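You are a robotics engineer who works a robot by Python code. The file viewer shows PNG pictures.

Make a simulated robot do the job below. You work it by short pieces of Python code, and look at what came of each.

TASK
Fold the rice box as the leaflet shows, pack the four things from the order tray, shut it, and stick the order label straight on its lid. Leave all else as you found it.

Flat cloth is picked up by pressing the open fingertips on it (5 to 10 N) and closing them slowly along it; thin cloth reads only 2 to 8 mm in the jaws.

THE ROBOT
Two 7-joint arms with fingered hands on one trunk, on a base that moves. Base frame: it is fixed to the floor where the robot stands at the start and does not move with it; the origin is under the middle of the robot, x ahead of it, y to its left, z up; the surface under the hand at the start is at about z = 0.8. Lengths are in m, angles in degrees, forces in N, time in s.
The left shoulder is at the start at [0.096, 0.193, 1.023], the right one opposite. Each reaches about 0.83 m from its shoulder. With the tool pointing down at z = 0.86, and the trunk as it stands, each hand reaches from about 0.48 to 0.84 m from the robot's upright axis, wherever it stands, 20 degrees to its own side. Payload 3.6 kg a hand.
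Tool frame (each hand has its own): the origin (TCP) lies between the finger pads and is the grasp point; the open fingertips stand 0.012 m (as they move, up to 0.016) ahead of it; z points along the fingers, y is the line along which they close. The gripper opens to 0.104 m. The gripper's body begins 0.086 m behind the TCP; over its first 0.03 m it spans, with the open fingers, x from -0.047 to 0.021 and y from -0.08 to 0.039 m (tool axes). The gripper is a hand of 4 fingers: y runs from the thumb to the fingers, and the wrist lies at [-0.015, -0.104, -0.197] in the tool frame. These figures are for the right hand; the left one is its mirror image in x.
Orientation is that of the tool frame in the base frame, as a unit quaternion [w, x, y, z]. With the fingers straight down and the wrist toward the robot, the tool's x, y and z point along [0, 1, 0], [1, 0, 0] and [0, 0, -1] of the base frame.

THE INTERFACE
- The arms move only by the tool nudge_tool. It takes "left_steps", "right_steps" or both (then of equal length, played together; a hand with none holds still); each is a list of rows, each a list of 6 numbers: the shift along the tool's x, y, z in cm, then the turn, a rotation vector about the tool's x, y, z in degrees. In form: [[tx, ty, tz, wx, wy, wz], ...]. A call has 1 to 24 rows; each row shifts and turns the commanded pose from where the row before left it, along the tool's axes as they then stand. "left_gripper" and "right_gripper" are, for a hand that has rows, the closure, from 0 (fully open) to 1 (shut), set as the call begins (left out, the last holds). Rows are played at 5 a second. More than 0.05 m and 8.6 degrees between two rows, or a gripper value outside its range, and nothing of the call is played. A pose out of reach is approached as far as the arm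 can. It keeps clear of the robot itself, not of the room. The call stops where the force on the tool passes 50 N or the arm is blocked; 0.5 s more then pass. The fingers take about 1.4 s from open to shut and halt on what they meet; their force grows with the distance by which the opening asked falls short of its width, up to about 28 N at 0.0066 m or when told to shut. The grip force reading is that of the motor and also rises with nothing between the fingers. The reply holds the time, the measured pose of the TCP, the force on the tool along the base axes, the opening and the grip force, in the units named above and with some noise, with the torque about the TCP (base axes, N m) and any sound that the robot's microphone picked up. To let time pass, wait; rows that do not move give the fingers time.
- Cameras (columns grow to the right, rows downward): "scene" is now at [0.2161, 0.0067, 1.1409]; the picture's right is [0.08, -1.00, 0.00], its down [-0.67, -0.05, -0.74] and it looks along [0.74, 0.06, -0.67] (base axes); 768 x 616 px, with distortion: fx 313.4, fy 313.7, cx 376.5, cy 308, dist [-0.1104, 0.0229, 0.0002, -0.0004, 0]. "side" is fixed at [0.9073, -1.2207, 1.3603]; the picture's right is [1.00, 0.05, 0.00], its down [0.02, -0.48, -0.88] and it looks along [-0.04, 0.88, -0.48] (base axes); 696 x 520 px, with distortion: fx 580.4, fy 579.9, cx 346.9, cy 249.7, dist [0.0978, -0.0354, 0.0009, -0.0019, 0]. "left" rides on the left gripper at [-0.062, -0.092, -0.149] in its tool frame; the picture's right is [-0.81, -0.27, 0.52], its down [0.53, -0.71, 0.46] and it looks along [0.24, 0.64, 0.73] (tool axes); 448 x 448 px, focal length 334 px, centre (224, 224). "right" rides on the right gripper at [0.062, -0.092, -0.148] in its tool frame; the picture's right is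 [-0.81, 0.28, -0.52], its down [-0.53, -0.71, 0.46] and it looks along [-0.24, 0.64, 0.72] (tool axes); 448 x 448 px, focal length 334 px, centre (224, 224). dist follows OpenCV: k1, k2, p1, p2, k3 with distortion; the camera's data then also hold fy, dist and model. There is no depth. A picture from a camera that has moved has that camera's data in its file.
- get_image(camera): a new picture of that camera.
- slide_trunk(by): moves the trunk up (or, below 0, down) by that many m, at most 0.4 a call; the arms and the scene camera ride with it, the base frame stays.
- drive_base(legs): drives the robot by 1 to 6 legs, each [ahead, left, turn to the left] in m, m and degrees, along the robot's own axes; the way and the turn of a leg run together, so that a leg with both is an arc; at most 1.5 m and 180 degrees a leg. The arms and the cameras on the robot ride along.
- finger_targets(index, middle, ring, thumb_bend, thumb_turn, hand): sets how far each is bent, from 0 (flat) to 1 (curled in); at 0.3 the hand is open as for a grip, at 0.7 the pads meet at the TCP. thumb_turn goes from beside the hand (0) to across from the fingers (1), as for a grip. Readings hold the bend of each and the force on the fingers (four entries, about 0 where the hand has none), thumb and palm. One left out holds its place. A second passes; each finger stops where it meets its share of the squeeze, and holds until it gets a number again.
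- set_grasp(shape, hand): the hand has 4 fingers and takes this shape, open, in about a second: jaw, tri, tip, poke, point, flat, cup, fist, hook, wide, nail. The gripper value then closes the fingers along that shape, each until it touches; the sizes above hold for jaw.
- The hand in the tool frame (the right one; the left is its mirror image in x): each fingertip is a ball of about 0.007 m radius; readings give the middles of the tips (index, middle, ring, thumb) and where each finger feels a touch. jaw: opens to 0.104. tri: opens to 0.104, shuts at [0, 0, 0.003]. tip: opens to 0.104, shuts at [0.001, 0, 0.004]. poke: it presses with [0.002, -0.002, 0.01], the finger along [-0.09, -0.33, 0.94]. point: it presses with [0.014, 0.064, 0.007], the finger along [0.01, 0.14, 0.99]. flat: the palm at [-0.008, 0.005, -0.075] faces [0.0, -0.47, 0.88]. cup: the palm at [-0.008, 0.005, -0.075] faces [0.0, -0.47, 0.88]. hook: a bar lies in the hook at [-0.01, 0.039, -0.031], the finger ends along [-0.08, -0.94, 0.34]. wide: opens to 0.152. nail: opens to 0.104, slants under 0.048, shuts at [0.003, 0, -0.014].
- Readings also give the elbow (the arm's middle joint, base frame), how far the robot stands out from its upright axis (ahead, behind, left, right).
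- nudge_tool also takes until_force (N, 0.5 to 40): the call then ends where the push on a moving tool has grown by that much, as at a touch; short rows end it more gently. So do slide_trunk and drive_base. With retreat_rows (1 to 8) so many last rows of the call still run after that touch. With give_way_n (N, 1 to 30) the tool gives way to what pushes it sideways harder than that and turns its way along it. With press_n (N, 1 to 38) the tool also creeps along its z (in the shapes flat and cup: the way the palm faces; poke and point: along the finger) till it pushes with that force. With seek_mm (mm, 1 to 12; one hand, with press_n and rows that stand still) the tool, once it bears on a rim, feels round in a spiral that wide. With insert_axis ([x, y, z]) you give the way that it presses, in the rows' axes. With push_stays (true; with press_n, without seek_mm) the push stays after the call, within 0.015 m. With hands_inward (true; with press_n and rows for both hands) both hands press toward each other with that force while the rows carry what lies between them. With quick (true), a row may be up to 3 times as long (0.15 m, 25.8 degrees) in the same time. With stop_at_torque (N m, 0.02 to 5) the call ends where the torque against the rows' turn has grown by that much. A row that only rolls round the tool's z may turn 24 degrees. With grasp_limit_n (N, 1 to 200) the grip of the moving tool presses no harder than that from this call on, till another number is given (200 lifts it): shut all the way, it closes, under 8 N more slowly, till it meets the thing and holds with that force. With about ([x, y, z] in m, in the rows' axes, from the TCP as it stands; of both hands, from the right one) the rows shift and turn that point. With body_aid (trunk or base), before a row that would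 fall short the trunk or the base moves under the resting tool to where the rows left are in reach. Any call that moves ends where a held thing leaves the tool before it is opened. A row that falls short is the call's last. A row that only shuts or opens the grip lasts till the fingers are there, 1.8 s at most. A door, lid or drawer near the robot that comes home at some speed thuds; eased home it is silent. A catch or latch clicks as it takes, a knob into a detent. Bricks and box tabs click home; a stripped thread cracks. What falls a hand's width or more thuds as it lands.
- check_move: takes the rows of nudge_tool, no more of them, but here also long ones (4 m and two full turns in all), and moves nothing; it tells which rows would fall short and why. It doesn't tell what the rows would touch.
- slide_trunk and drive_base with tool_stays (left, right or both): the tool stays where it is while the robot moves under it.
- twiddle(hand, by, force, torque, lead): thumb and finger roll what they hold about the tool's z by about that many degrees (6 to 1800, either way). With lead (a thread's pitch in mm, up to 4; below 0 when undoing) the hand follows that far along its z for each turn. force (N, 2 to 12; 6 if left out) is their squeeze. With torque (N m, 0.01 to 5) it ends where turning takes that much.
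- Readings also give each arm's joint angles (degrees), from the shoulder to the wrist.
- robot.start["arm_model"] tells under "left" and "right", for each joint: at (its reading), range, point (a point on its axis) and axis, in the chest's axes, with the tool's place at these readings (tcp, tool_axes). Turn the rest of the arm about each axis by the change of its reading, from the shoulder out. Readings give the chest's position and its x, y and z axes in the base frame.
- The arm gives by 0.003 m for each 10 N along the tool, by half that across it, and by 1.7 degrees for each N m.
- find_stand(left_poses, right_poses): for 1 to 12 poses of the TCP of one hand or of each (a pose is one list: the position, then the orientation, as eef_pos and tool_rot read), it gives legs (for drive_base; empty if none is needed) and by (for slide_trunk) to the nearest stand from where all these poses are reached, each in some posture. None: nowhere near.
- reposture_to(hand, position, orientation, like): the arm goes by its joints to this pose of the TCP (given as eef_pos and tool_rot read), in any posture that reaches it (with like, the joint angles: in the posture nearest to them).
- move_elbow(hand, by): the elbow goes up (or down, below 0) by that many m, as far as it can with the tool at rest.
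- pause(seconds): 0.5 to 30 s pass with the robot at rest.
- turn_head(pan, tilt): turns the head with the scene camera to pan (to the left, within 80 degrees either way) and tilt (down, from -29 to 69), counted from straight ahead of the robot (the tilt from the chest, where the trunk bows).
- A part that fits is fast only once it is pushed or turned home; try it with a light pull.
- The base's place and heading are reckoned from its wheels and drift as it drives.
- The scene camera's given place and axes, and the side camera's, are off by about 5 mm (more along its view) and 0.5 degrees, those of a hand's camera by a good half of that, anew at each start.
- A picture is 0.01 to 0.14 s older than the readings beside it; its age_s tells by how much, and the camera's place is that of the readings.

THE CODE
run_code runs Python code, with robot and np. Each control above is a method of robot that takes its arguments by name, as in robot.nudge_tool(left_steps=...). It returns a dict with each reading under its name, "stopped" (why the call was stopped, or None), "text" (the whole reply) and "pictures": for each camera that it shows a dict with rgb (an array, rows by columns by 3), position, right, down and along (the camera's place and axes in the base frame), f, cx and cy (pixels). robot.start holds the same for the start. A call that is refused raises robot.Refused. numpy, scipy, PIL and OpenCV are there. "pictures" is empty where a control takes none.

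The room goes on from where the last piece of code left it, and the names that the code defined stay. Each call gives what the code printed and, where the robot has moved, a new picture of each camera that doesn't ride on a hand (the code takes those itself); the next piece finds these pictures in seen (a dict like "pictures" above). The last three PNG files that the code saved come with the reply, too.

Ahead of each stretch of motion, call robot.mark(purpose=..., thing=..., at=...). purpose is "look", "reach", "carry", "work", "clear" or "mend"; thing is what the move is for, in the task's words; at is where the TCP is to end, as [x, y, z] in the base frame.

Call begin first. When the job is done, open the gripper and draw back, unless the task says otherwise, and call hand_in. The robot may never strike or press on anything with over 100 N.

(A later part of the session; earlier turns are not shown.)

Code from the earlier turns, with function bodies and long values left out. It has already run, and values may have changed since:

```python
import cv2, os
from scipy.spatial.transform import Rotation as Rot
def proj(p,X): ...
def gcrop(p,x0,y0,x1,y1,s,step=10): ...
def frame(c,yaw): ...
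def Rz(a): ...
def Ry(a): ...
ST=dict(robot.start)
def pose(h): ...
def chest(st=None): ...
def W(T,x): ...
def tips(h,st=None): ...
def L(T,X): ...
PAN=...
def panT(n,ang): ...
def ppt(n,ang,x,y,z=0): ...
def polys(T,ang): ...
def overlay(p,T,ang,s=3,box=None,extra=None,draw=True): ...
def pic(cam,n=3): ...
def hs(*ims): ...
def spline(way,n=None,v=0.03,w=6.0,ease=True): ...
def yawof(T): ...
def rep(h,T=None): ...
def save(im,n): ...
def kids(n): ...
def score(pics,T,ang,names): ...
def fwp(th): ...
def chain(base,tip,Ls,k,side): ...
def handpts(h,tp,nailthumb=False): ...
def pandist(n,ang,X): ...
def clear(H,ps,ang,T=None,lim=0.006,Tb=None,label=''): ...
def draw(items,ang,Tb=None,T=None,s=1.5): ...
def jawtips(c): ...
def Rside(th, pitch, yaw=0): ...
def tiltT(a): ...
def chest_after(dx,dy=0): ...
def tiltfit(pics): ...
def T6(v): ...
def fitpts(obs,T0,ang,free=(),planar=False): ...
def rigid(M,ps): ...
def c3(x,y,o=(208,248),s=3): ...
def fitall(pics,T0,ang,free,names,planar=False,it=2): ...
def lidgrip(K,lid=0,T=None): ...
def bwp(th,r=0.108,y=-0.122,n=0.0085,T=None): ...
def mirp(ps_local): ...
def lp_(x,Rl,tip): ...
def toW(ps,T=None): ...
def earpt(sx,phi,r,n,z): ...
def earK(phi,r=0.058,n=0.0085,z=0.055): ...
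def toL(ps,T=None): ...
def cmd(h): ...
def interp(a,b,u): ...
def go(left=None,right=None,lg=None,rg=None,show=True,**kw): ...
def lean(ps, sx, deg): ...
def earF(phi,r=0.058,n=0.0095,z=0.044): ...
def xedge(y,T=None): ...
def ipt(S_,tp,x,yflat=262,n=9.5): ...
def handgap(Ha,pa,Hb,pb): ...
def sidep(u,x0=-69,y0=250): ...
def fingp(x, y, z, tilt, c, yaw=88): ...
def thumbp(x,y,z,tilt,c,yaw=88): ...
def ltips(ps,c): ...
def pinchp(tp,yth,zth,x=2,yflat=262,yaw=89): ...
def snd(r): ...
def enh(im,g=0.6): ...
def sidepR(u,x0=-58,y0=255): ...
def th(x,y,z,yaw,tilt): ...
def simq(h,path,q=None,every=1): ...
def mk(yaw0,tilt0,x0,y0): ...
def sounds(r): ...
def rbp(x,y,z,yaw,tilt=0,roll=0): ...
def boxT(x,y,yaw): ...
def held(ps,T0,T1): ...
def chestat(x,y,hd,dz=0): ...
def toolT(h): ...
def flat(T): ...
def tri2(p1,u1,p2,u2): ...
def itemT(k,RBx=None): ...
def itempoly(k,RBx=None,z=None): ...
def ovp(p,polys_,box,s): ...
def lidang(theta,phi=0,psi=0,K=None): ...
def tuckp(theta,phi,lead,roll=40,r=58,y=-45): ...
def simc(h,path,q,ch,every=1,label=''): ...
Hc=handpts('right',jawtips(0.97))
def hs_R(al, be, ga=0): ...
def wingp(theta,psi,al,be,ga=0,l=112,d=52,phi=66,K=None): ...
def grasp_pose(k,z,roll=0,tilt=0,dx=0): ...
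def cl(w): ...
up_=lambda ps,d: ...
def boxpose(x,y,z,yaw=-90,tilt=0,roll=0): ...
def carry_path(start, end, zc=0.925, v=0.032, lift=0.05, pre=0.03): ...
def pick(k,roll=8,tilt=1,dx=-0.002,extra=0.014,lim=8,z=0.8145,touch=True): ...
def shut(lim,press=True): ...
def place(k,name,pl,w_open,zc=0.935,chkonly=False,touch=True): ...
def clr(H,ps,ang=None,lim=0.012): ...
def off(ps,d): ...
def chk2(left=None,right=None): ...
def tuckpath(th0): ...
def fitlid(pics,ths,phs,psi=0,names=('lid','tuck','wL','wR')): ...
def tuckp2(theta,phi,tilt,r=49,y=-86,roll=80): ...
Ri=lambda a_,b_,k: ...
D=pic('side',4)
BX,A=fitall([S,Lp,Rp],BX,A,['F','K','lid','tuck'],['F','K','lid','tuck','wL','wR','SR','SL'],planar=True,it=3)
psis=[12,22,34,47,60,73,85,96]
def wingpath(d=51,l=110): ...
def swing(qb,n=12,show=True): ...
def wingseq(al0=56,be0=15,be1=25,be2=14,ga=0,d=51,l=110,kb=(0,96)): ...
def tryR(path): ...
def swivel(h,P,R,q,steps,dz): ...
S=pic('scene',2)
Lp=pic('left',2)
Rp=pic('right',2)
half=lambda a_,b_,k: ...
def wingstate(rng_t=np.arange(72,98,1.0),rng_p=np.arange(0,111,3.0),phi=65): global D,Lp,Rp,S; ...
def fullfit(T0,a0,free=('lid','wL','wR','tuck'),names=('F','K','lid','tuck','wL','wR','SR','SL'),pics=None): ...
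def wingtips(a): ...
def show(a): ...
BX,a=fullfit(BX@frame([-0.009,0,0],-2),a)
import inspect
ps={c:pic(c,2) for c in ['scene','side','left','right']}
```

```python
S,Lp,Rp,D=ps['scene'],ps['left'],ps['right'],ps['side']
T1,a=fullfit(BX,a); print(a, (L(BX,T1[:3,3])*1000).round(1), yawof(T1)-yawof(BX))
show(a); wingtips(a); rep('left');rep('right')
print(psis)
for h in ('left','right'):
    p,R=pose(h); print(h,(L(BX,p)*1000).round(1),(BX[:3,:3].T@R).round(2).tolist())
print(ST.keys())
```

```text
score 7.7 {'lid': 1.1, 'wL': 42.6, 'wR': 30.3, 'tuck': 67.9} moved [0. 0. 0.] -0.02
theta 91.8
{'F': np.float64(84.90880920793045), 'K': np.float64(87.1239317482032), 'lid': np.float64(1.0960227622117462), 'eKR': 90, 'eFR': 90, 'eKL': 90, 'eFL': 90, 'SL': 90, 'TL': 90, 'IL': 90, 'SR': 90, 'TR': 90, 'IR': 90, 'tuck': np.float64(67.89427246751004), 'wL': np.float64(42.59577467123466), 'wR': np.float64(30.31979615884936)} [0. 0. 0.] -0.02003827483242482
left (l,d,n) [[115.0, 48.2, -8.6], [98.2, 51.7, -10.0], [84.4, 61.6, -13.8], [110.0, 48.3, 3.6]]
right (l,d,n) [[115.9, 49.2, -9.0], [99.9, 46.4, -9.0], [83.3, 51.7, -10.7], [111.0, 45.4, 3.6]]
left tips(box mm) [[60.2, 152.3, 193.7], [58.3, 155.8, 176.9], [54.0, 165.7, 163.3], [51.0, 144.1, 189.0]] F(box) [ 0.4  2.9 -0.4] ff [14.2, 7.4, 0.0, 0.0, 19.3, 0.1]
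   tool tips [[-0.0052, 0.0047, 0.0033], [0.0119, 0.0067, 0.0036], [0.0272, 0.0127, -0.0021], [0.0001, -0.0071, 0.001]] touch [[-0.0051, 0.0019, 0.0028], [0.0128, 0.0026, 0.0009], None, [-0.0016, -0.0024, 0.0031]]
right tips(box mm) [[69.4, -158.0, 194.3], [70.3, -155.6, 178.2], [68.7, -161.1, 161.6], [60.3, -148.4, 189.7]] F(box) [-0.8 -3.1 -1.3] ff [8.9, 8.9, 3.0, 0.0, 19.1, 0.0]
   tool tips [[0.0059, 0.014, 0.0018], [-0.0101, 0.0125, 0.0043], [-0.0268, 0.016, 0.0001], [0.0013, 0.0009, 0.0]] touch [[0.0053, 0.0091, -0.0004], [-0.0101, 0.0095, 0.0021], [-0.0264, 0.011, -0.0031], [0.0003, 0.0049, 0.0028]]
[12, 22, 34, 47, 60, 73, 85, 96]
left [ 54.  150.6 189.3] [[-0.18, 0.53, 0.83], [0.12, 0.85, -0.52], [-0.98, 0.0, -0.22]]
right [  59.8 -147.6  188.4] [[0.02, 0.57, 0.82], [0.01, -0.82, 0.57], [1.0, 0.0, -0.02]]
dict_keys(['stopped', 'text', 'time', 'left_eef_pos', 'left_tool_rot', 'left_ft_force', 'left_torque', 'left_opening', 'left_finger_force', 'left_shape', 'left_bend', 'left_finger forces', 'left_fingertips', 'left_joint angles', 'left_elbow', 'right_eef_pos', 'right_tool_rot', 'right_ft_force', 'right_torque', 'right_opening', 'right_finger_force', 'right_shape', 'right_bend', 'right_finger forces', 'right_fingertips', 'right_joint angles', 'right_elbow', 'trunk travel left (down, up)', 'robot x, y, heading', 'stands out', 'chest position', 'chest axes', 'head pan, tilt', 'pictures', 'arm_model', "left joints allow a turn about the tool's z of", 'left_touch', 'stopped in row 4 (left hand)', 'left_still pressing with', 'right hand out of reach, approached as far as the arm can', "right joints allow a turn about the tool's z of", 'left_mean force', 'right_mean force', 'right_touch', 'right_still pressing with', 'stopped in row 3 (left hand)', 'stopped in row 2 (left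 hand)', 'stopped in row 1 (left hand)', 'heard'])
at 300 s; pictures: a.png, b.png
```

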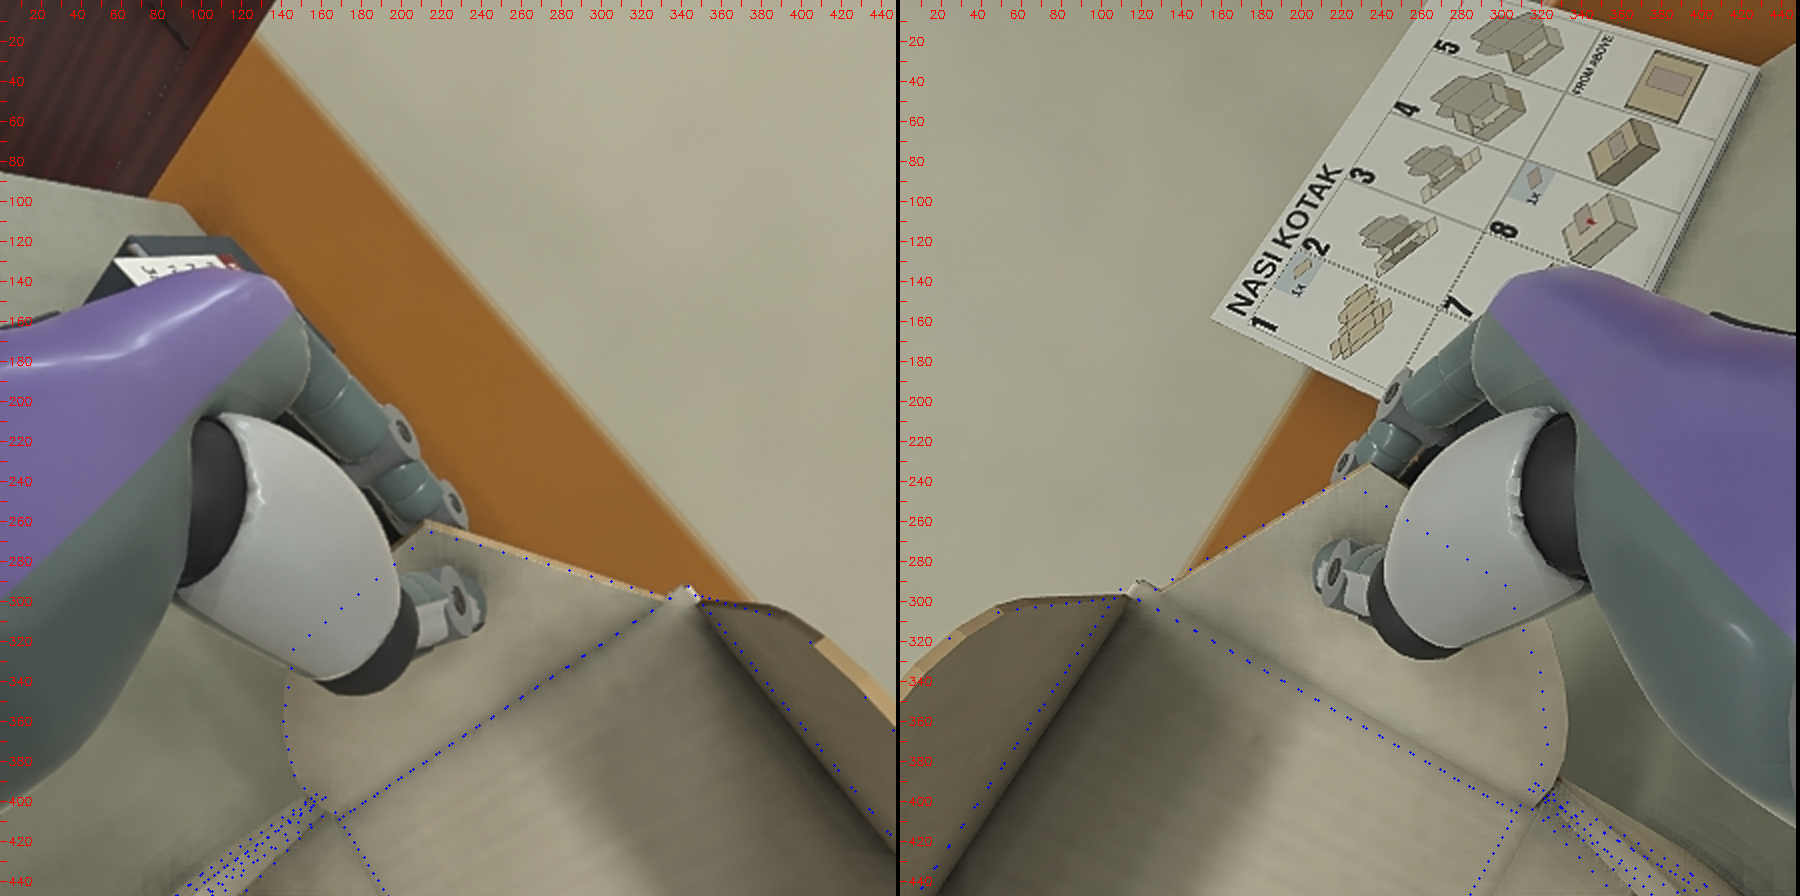

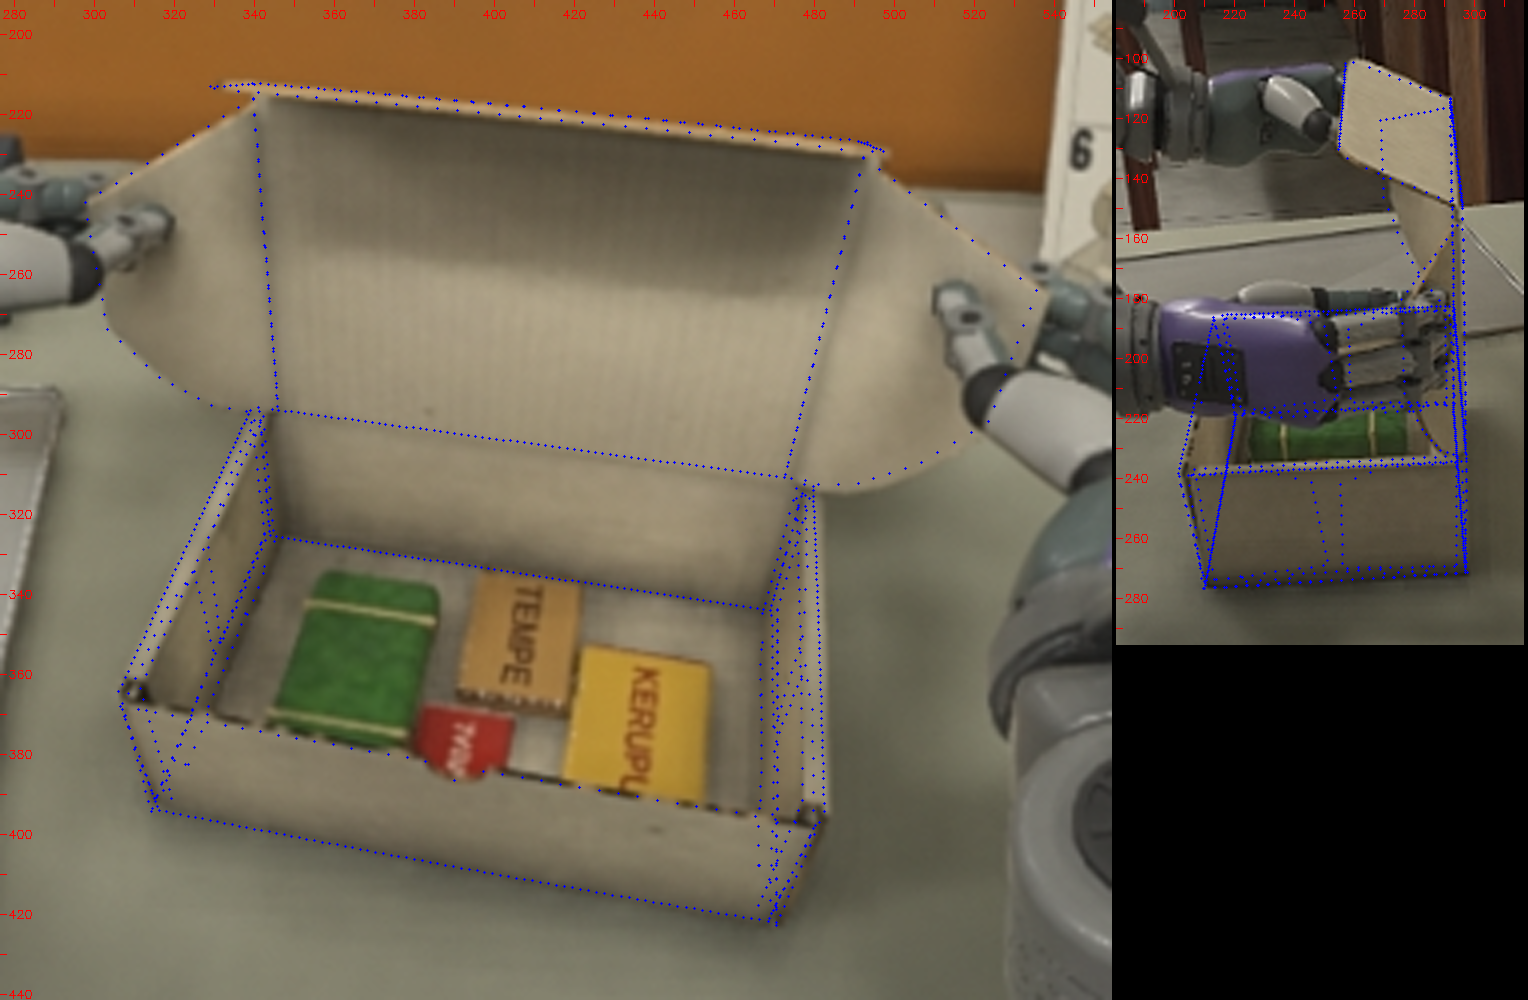

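```python
PC={'left':np.array([0.003,-0.001,0.002]),'right':np.array([0.003,0.007,0.002])}  # pinch centre in right-hand-like tool frame
def wingq(h,theta,psi,al,be,ga=0,l=112,d=48):
    a_=lidang(theta,66,psi); ps_=lp_(ppt('wR',a_,157+l,-(111+d),-1.5),hs_R(al,be,ga),PC[h])
    return (toL(ps_) if h=='left' else toW(ps_)),a_,ps_
for h,psi0,al,be in (('left',42.6,32,12.7),('right',33,35,1)):
    w,_,_=wingq(h,92,psi0,al,be,l=112.5,d=48 if h=='left' else 47)
    p,R=pose(h); print(h,((w[0]-p)@BX[:3,:3]*1000).round(1),np.degrees(Rot.from_matrix(R.T@w[1]).as_rotvec()).round(1))
def mk(h,psi0,al0,be0,be1,be2,al1=22,d=48,thend=45):
    fs=np.linspace(0,1,6)[1:]
    up=[wingq(h,np.interp(f,[0,.4,1],[92,94,94]),psi0+(96-psi0)*f,al0+(al1-al0)*f,be0+(be1-be0)*f,d=d,l=112.5) for f in fs]
    dn=[wingq(h,t,96,al1,np.interp(t,[44,93],[be2,be1]),d=d,l=112.5) for t in (84,74,64,54,thend)]
    return up,dn
uL,dL=mk('left',42.6,32,12.7,20,12); uR,dR=mk('right',33,35,1,12,10,d=47)
chk2([w[0] for w in uL+dL],[w[0] for w in uR+dR])
simc('left',[w[0] for w in uL+dL],ST['left_joint angles'],chest(),2,'L'); simc('right',[w[0] for w in uR+dR],ST['right_joint angles'],chest(),2,'R')
for w in uR+dR: print(round(180-w[1]['K']-w[1]['lid']),round(w[1]['wR']),clr(Hc,w[0],w[1]))
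print(robot.start['arm_model']['right'].keys() if isinstance(robot.start['arm_model']['right'],dict) else robot.start['arm_model']['right'])
```

```text
left [-0.2 -1.  -0.4] [ 0.   0.1 -0.2]
right [-3.   1.  -0.2] [-0.   0.2  0.1]
every row is in reach
left fingertips at the last pose, as now bent (base frame): [[0.639, -0.08, 0.929], [0.635, -0.077, 0.913], [0.628, -0.07, 0.899], [0.632, -0.09, 0.925]]
right fingertips at the last pose, as now bent (base frame): [[0.671, -0.3, 0.932], [0.67, -0.299, 0.916], [0.664, -0.305, 0.9], [0.662, -0.29, 0.928]]
L 0 [ 44.   8.  -7. 131.  -5. -64.  93.] err 0 wrist [-172.  150.  223.]
L 2 [ 45.   4. -12. 132. -15. -71.  95.] err 0 wrist [-176.  118.  235.]
L 4 [ 47.   1. -18. 132. -24. -78.  97.] err 0 wrist [-175.   84.  245.]
L 6 [ 37.   4. -20. 138. -27. -72. 102.] err 0 wrist [-215.   85.  214.]
L 8 [ 25.   6. -20. 139. -32. -60. 109.] err 0 wrist [-244.   86.  170.]
L 9 [ 20.   6. -19. 138. -35. -53. 113.] err 0 wrist [-253.   86.  148.]
R 0 [ 106.   49. -103.  134.  160.  100.    9.] err 0 wrist [-172. -158.  185.]
R 2 [ 92.  41. -86. 134. 159. 109.  -7.] err 0 wrist [-182. -120.  202.]
R 4 [ 76.  28. -66. 130. 149. 112. -29.] err 0 wrist [-182.  -79.  217.]
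R 6 [ 59.  23. -58. 134. 133. 106. -38.] err 0 wrist [-219.  -79.  194.]
R 8 [ 44.  19. -55. 135. 122.  96. -39.] err 0 wrist [-248.  -79.  160.]
R 9 [ 38.  18. -53. 133. 118.  92. -37.] err 0 wrist [-256.  -79.  141.]
93 46 {'idxD-wR': -7, 'midD-wR': -6, 'ringD-wR': -6, 'midM-wR': 5}
94 58 {'idxD-wR': -7, 'midD-wR': -6, 'ringD-wR': -5, 'midM-wR': 7}
94 71 {'midD-wR': -7, 'idxD-wR': -7, 'ringD-wR': -4, 'thD-wR': 7}
94 83 {'idxD-wR': -8, 'midD-wR': -7, 'ringD-wR': -4, 'thD-wR': 6}
94 96 {'idxD-wR': -8, 'midD-wR': -7, 'ringD-wR': -3, 'thD-wR': 5}
84 96 {'idxD-wR': -8, 'midD-wR': -7, 'ringD-wR': -2, 'thD-wR': 5}
74 96 {'idxD-wR': -8, 'midD-wR': -6, 'ringD-wR': -2, 'thD-wR': 5}
64 96 {'idxD-wR': -8, 'midD-wR': -6, 'ringD-wR': -1, 'thD-wR': 5}
54 96 {'idxD-wR': -8, 'midD-wR': -6, 'ringD-wR': -1, 'thD-wR': 5}
45 96 {'idxD-wR': -8, 'midD-wR': -6, 'ringD-wR': -1, 'thD-wR': 5}
dict_keys(['at', 'range', 'point', 'axis', 'slides', 'tcp', 'tool_axes'])
at 300 s; pictures: scene, side
```

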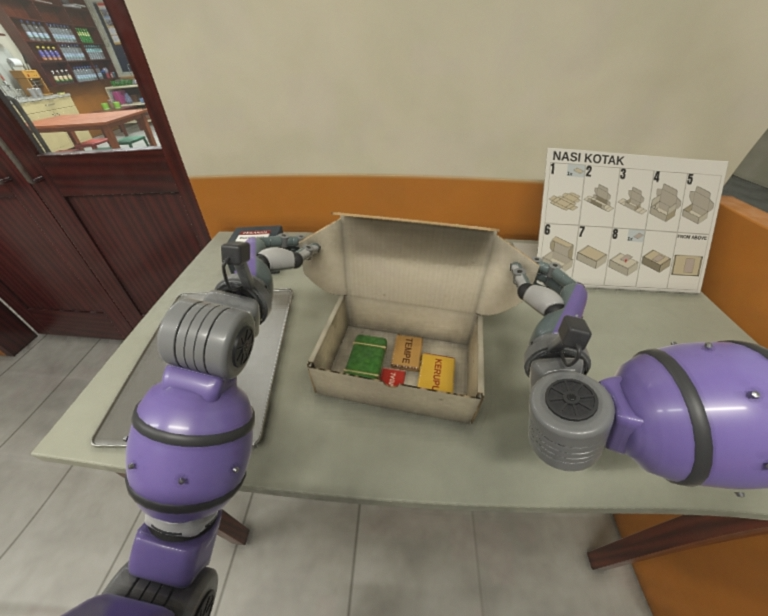

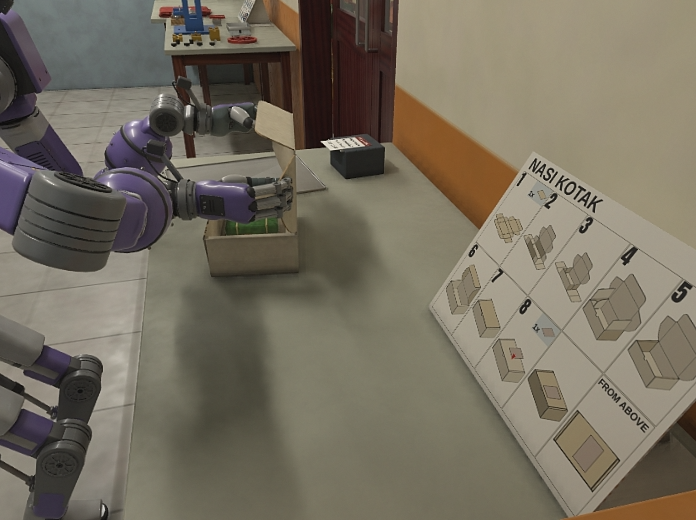

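```python
robot.mark(purpose='work',thing='rice box lid wings',at=uR[-1][0][0].tolist())
pl=spline([pose('left')]+[w[0] for w in uL],n=12); pr=spline([pose('right')]+[w[0] for w in uR],n=12)
r=go(pl,pr,left_from=cmd('left'),right_from=cmd('right'))
S,Lp,Rp,D=pic('scene',3),pic('left',2),pic('right',2),pic('side',2)
a0=lidang(94,67,95)
T1,a=fullfit(BX,a0); print((L(BX,T1[:3,3])*1000).round(1), yawof(T1)-yawof(BX))
BXo=BX.copy(); BX=T1; show(a); wingtips(a); rep('left');rep('right')
```

```text
t=302.6 stopped: None | left joints allow a turn about the tool's z of: [350.0, -60.0] right joints allow a turn about the tool's z of: [70.0, -200.0]
  left [ 0.704 -0.067  0.996] F [-1.3, 10.3, 1.4] open 0.0018 ff [29.8, 6.2, 0.1, 0.1, 26.2, 0.1] q [52, 12, -25, 132, -23, -84, 109]
  right [ 0.735 -0.284  0.994] F [-0.1, -11.5, 0.4] open 0.0101 ff [12.0, 18.5, 0.5, 0.0, 19.8, 0.0] q [84, 31, -74, 130, 154, 116, -21]
score 7.8 {'lid': -2.3, 'wL': 93.4, 'wR': 95.6, 'tuck': 67.0} moved [-4.9  1.4  0. ] -0.5
theta 95.2
[-4.9  1.4  0. ] -0.5006830241074196
left (l,d,n) [[115.2, 41.9, -5.5], [99.3, 48.0, -7.9], [86.2, 53.3, -14.7], [112.0, 49.5, 5.7]]
right (l,d,n) [[114.5, 39.9, -11.7], [99.9, 39.1, -12.2], [82.7, 47.4, -14.8], [110.2, 47.8, -0.4]]
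left tips(box mm) [[51.3, 114.0, 196.4], [43.7, 116.0, 181.2], [36.8, 122.5, 168.6], [44.1, 102.4, 193.9]] F(box) [ 0.1 10.4  1.4] ff [29.8, 6.2, 0.1, 0.1, 26.2, 0.1]
   tool tips [[-0.0057, 0.0051, 0.004], [0.0113, 0.0043, 0.0018], [0.0261, 0.0079, -0.0021], [-0.0024, -0.0083, 0.0023]] touch [[-0.0058, 0.0016, 0.0049], [0.0077, 0.0012, 0.0083], None, [-0.0009, -0.0045, -0.0037]]
right tips(box mm) [[52.6, -118.8, 195.6], [52.0, -119.3, 181.1], [41.9, -121.1, 164.7], [45.4, -106.7, 191.9]] F(box) [ -1.6 -11.4   0.4] ff [12.0, 18.5, 0.5, 0.0, 19.8, 0.0]
   tool tips [[0.0057, 0.0127, 0.0016], [-0.0087, 0.0129, 0.0039], [-0.0268, 0.0108, -0.0026], [0.0017, -0.0012, 0.0001]] touch [[0.0065, 0.0087, 0.0035], [-0.005, 0.0117, 0.0105], [-0.0265, 0.0049, -0.0002], [0.0015, 0.0041, -0.0007]]
at 303 s; pictures: scene, side, a.png, b.png
```

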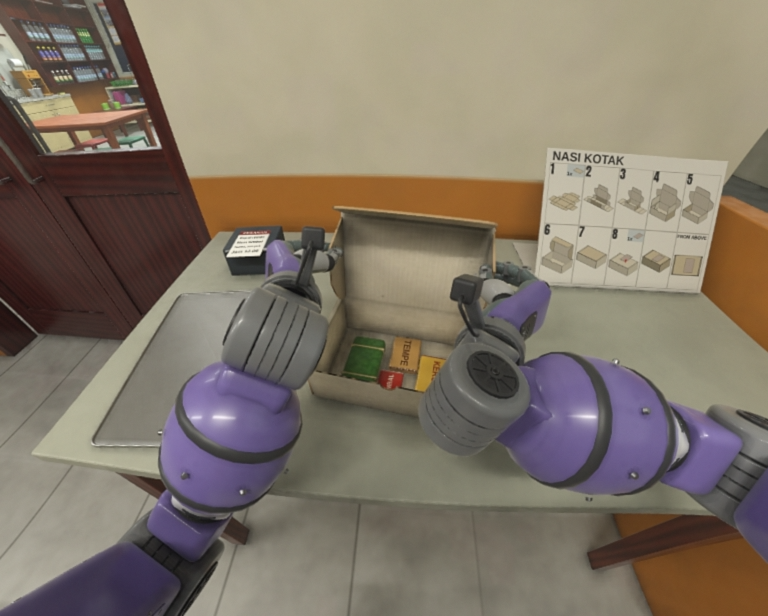

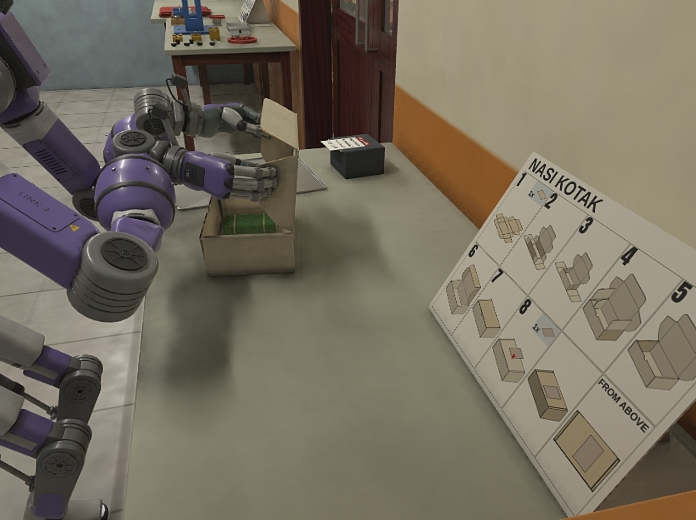

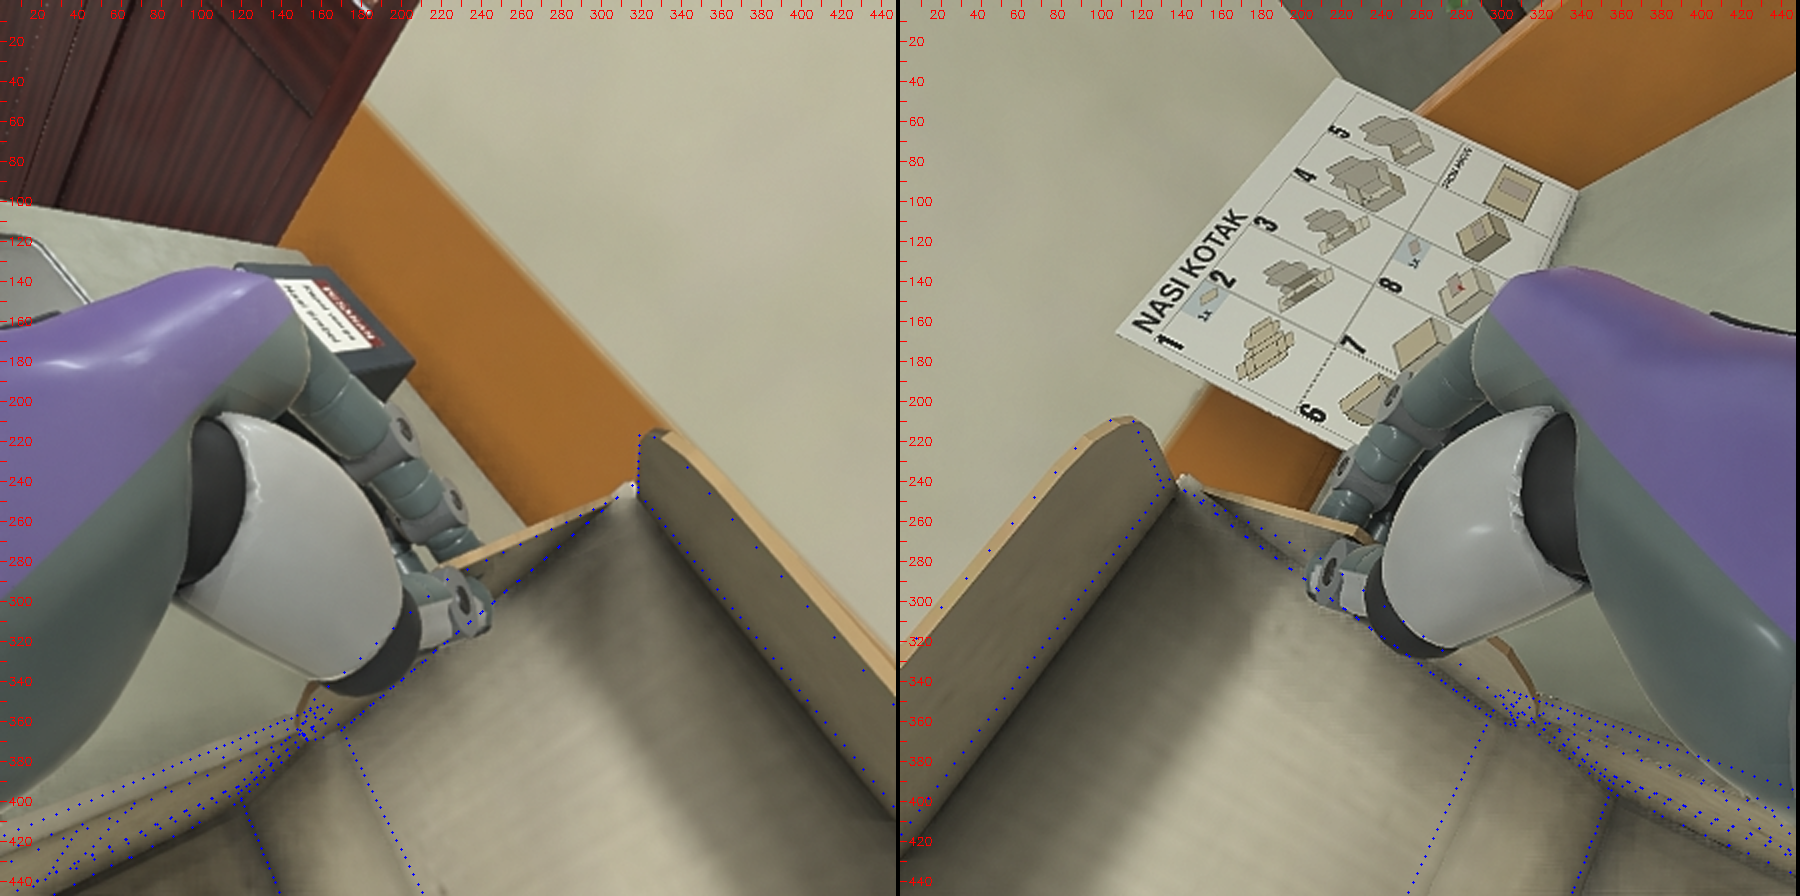

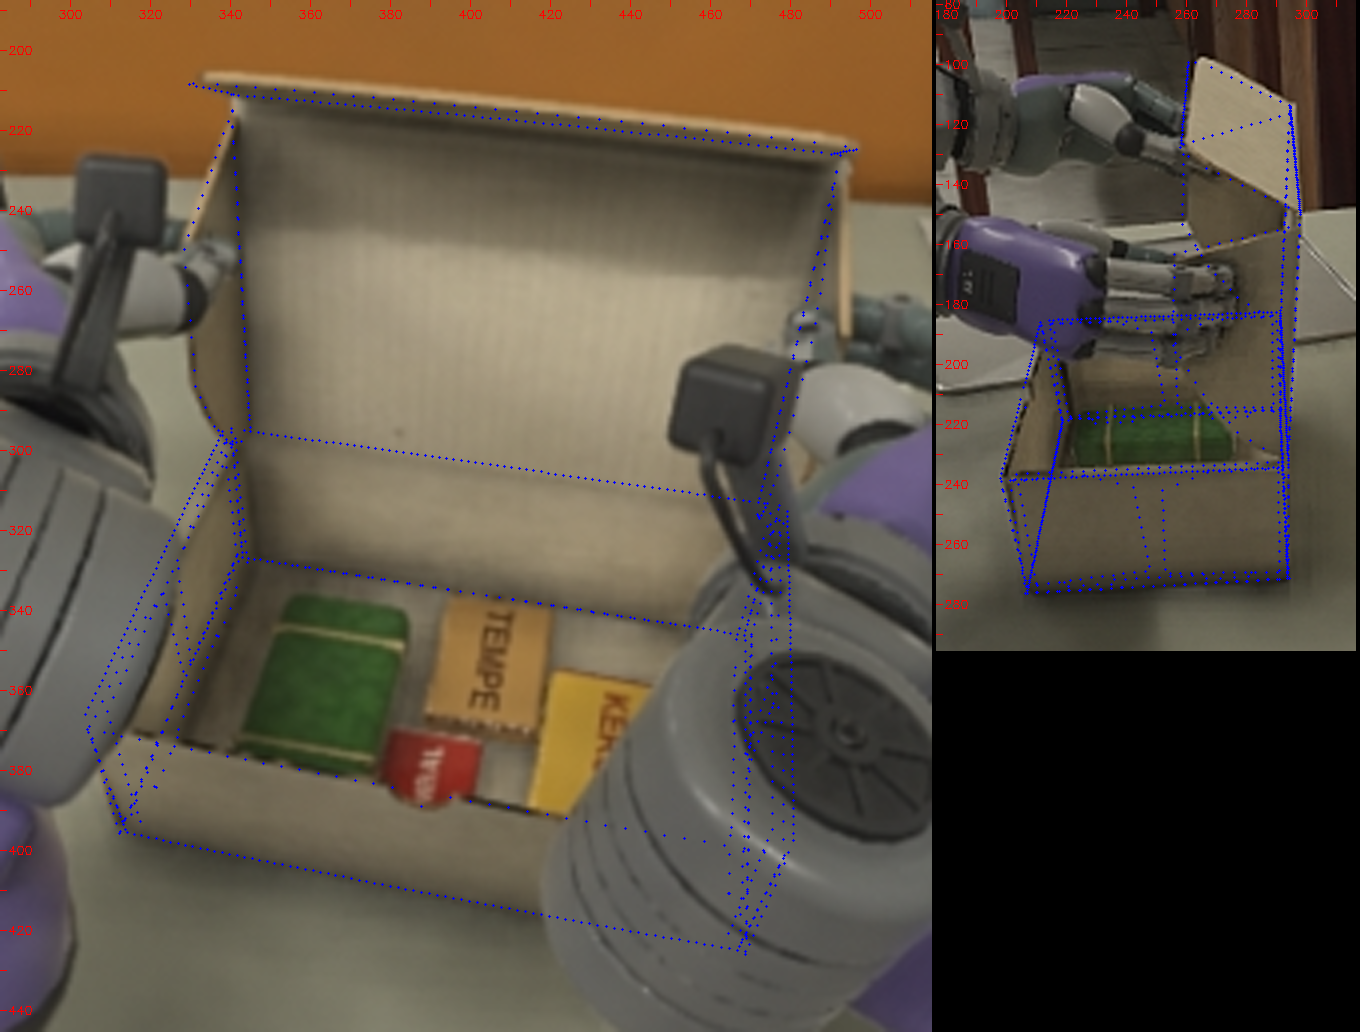

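```python
def wingov(p,n,psis_,box,s):
    x0,y0,x1,y1=box; im=gcrop(p,*box,s); cols=[(255,0,0),(0,255,0),(0,0,255),(255,255,0)]
    for f,c in zip(psis_,cols):
        v=polys(BX,{**a,n:f})[n]
        for a_,b_ in zip(v,np.roll(v,-1,0)):
            for q in proj(p,np.linspace(a_,b_,max(2,int(np.linalg.norm(b_-a_)/0.004)))):
                cv2.circle(im,(int((q[0]-x0+.5)*s),int((q[1]-y0+.5)*s)),1,c,-1)
    return im
save(hs(wingov(Lp,'wL',[84,90,96],(130,220,340,400),4),wingov(Rp,'wR',[84,90,96],(120,220,340,400),4)),'a.png')
save(hs(wingov(S,'wL',[84,90,96],(310,200,370,320),8),wingov(S,'wR',[84,90,96],(460,210,520,330),8)),'b.png')
```

```text
at 303 s; pictures: a.png, b.png
```

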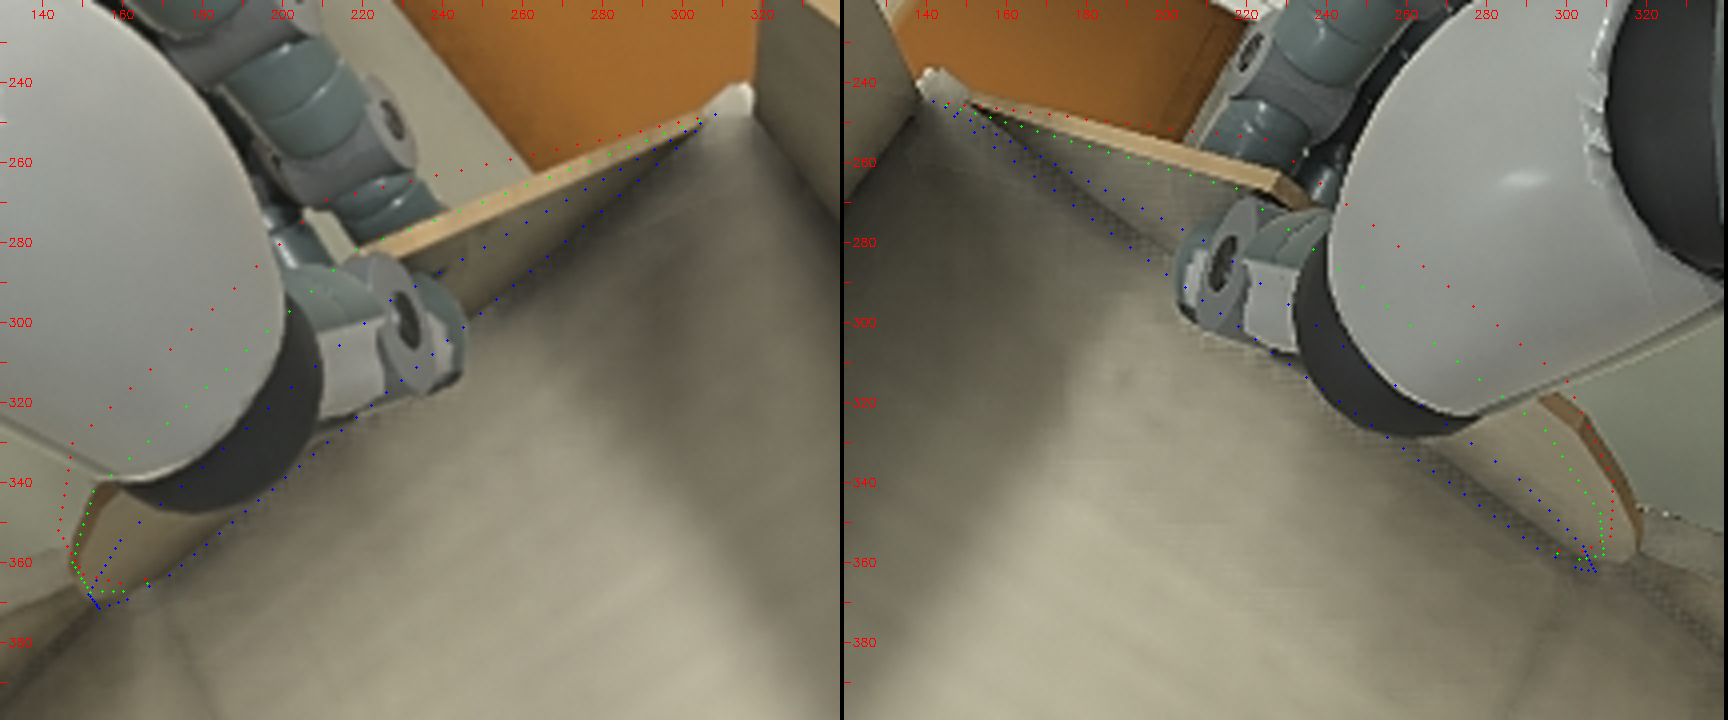

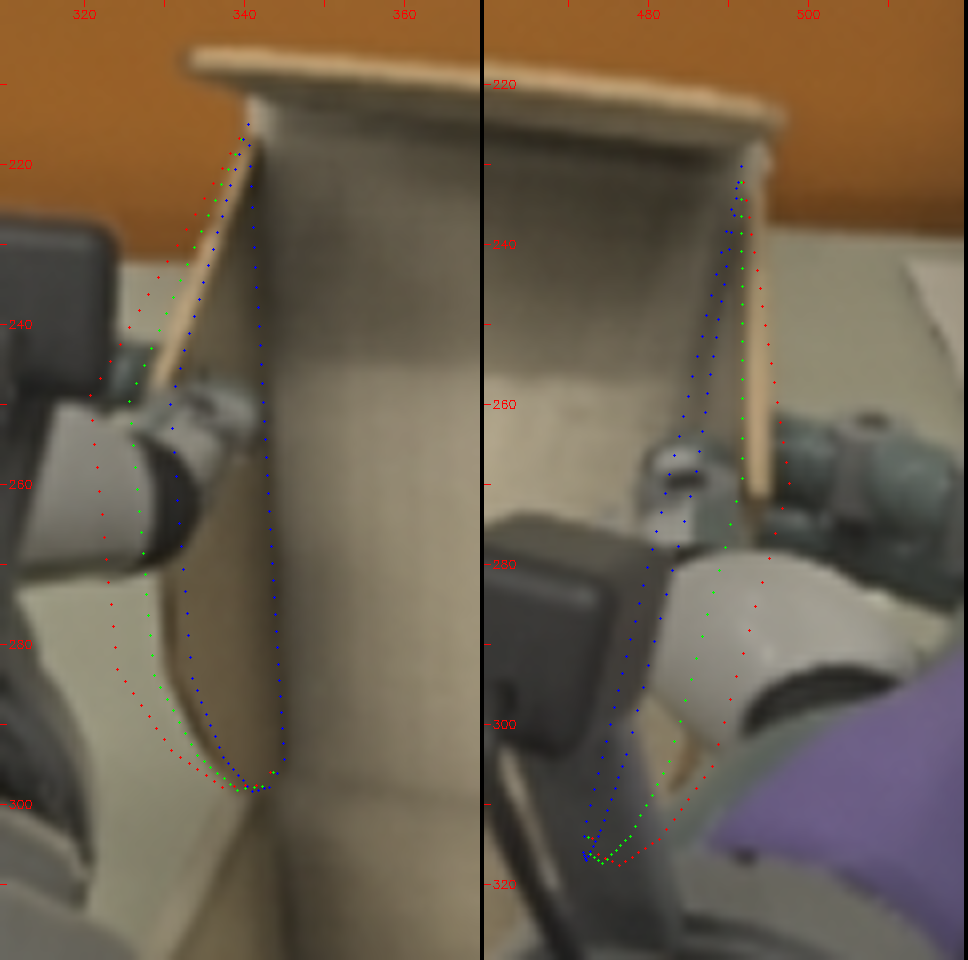

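```python
def hingeP(K=None):
    K=A['K'] if K is None else K
    return np.array([0.079+0.078*np.cos(np.radians(K)),0,0.078*np.sin(np.radians(K))])
def arcpose(h,base,dth,dbe,din,dx=0,dz=0,dal=0):
    # turn the pinch point about the lid hinge by dth (closing >0); pitch hand by dbe; shift inward din (mm)
    sg=1 if h=='left' else -1; pc=PC[h]*([-1,1,1] if h=='left' else [1,1,1])
    p,R=base; X=L(BX,p+R@pc); H=hingeP(); X=H+Ry(-dth)@(X-H)+np.array([dx,-sg*din,dz])/1000
    Rl=BX[:3,:3].T@R; al=np.degrees(np.arctan2(Rl[1,2],Rl[0,2])); Rl=Rz(al-sg*dal)@Ry(dbe)@Rz(-al)@Rl
    Rw=BX[:3,:3]@Rl; return (W(BX,X)-Rw@pc,Rw)
bL,bR=cmd('left'),cmd('right')
for h,b in (('left',bL),('right',bR)):
    print(h,(L(BX,b[0])*1000).round(1),[(L(BX,arcpose(h,b,t,0,0)[0])*1000).round().tolist() for t in (25,50)])
wl=[arcpose('left',bL,t,db,di,dz=dz) for t,db,di,dz in ((1,0,3,-0.5),(8,-2,3.5,-1.5),(16,-4,3.5,-1.5),(24,-6,3.5,-1))]
wr=[arcpose('right',bR,t,db,di,dz=dz) for t,db,di,dz in ((1,0,6,-0.5),(8,-1,6.5,-1.5),(16,-2,6.5,-1.5),(24,-2,6.5,-1))]
chk2(wl,wr)
robot.mark(purpose='work',thing='rice box lid',at=wr[-1][0].tolist())
pl=[wl[0]]+spline(wl,n=7); pr=[wr[0]]+spline(wr,n=7)
r=go(pl,pr,left_from=bL,right_from=bR); cL,cR=wl[-1],wr[-1]
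S,Lp,Rp,D=pic('scene',3),pic('left',2),pic('right',2),pic('side',2)
t_=max((score([S,Lp,Rp,D],BX,lidang(t,66,95),['lid','tuck']),t) for t in np.arange(60,96,1.))[1]; print(t_)
T1,a=fullfit(BX,lidang(t_,66,95)); print((L(BX,T1[:3,3])*1000).round(1), yawof(T1)-yawof(BX))
BXo=BX.copy(); BX=T1; show(a); wingtips(a); rep('left');rep('right')
```

```text
left [ 44.7 109.5 192. ] [[-1.0, 109.0, 166.0], [-32.0, 109.0, 123.0]]
right [  46.4 -106.   190.1] [[1.0, -106.0, 166.0], [-30.0, -106.0, 125.0]]
every row is in reach
left fingertips at the last pose, as now bent (base frame): [[0.669, -0.079, 0.974], [0.663, -0.079, 0.958], [0.656, -0.073, 0.944], [0.663, -0.091, 0.971]]
right fingertips at the last pose, as now bent (base frame): [[0.698, -0.288, 0.977], [0.699, -0.289, 0.962], [0.69, -0.291, 0.945], [0.691, -0.276, 0.973]]
t=304.8 stopped: None | left joints allow a turn about the tool's z of: [160.0, -60.0] right joints allow a turn about the tool's z of: [80.0, -200.0]
  left [ 0.661 -0.075  0.974] F [-3.5, 10.7, 3.9] open 0.0017 ff [33.0, 5.4, 0.0, 0.0, 27.5, 0.0] q [38, 16, -27, 138, -32, -73, 119]
  right [ 0.692 -0.285  0.977] F [5.3, -11.2, 5.7] open 0.0094 ff [16.4, 15.1, 0.8, 0.0, 20.2, 0.0] q [69, 26, -70, 134, 136, 115, -29]
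73.0
score 8.5 {'lid': 20.3, 'wL': 95.9, 'wR': 99.2, 'tuck': 64.3} moved [ 0.4 -0.2  0. ] -0.6
theta 72.6
[ 0.4 -0.2  0. ] -0.5970310957852654
left (l,d,n) [[115.3, 44.8, -5.9], [100.5, 54.4, -9.7], [89.7, 64.8, -13.4], [114.2, 55.7, 3.7]]
right (l,d,n) [[117.0, 36.7, -10.4], [101.6, 42.1, -11.8], [88.8, 53.8, -14.5], [114.5, 48.5, 0.2]]
left tips(box mm) [[5.3, 112.3, 174.3], [0.3, 115.1, 157.3], [-6.7, 117.7, 143.7], [-3.8, 101.6, 170.4]] F(box) [-2.2 11.   3.9] ff [33.0, 5.4, 0.0, 0.0, 27.5, 0.0]
   tool tips [[-0.0056, 0.0052, 0.0042], [0.0123, 0.0061, 0.0025], [0.0272, 0.0061, -0.0017], [-0.0007, -0.0079, 0.0002]] touch [[-0.0077, 0.0025, 0.0057], [0.0099, 0.0035, 0.0093], None, [-0.0002, -0.0059, -0.0061]]
right tips(box mm) [[11.7, -115.4, 178.2], [11.1, -115.9, 161.8], [3.4, -116.7, 146.1], [3.0, -103.1, 172.8]] F(box) [  3.9 -11.8   5.7] ff [16.4, 15.1, 0.8, 0.0, 20.2, 0.0]
   tool tips [[0.006, 0.0147, 0.0028], [-0.0103, 0.0148, 0.0046], [-0.027, 0.0127, -0.0003], [0.0002, 0.0, 0.0]] touch [[0.0071, 0.0115, 0.0038], [-0.0077, 0.0124, 0.0105], [-0.0262, 0.0067, 0.0017], [-0.0005, 0.0036, -0.0023]]
at 305 s; pictures: scene, side, a.png, b.png
```

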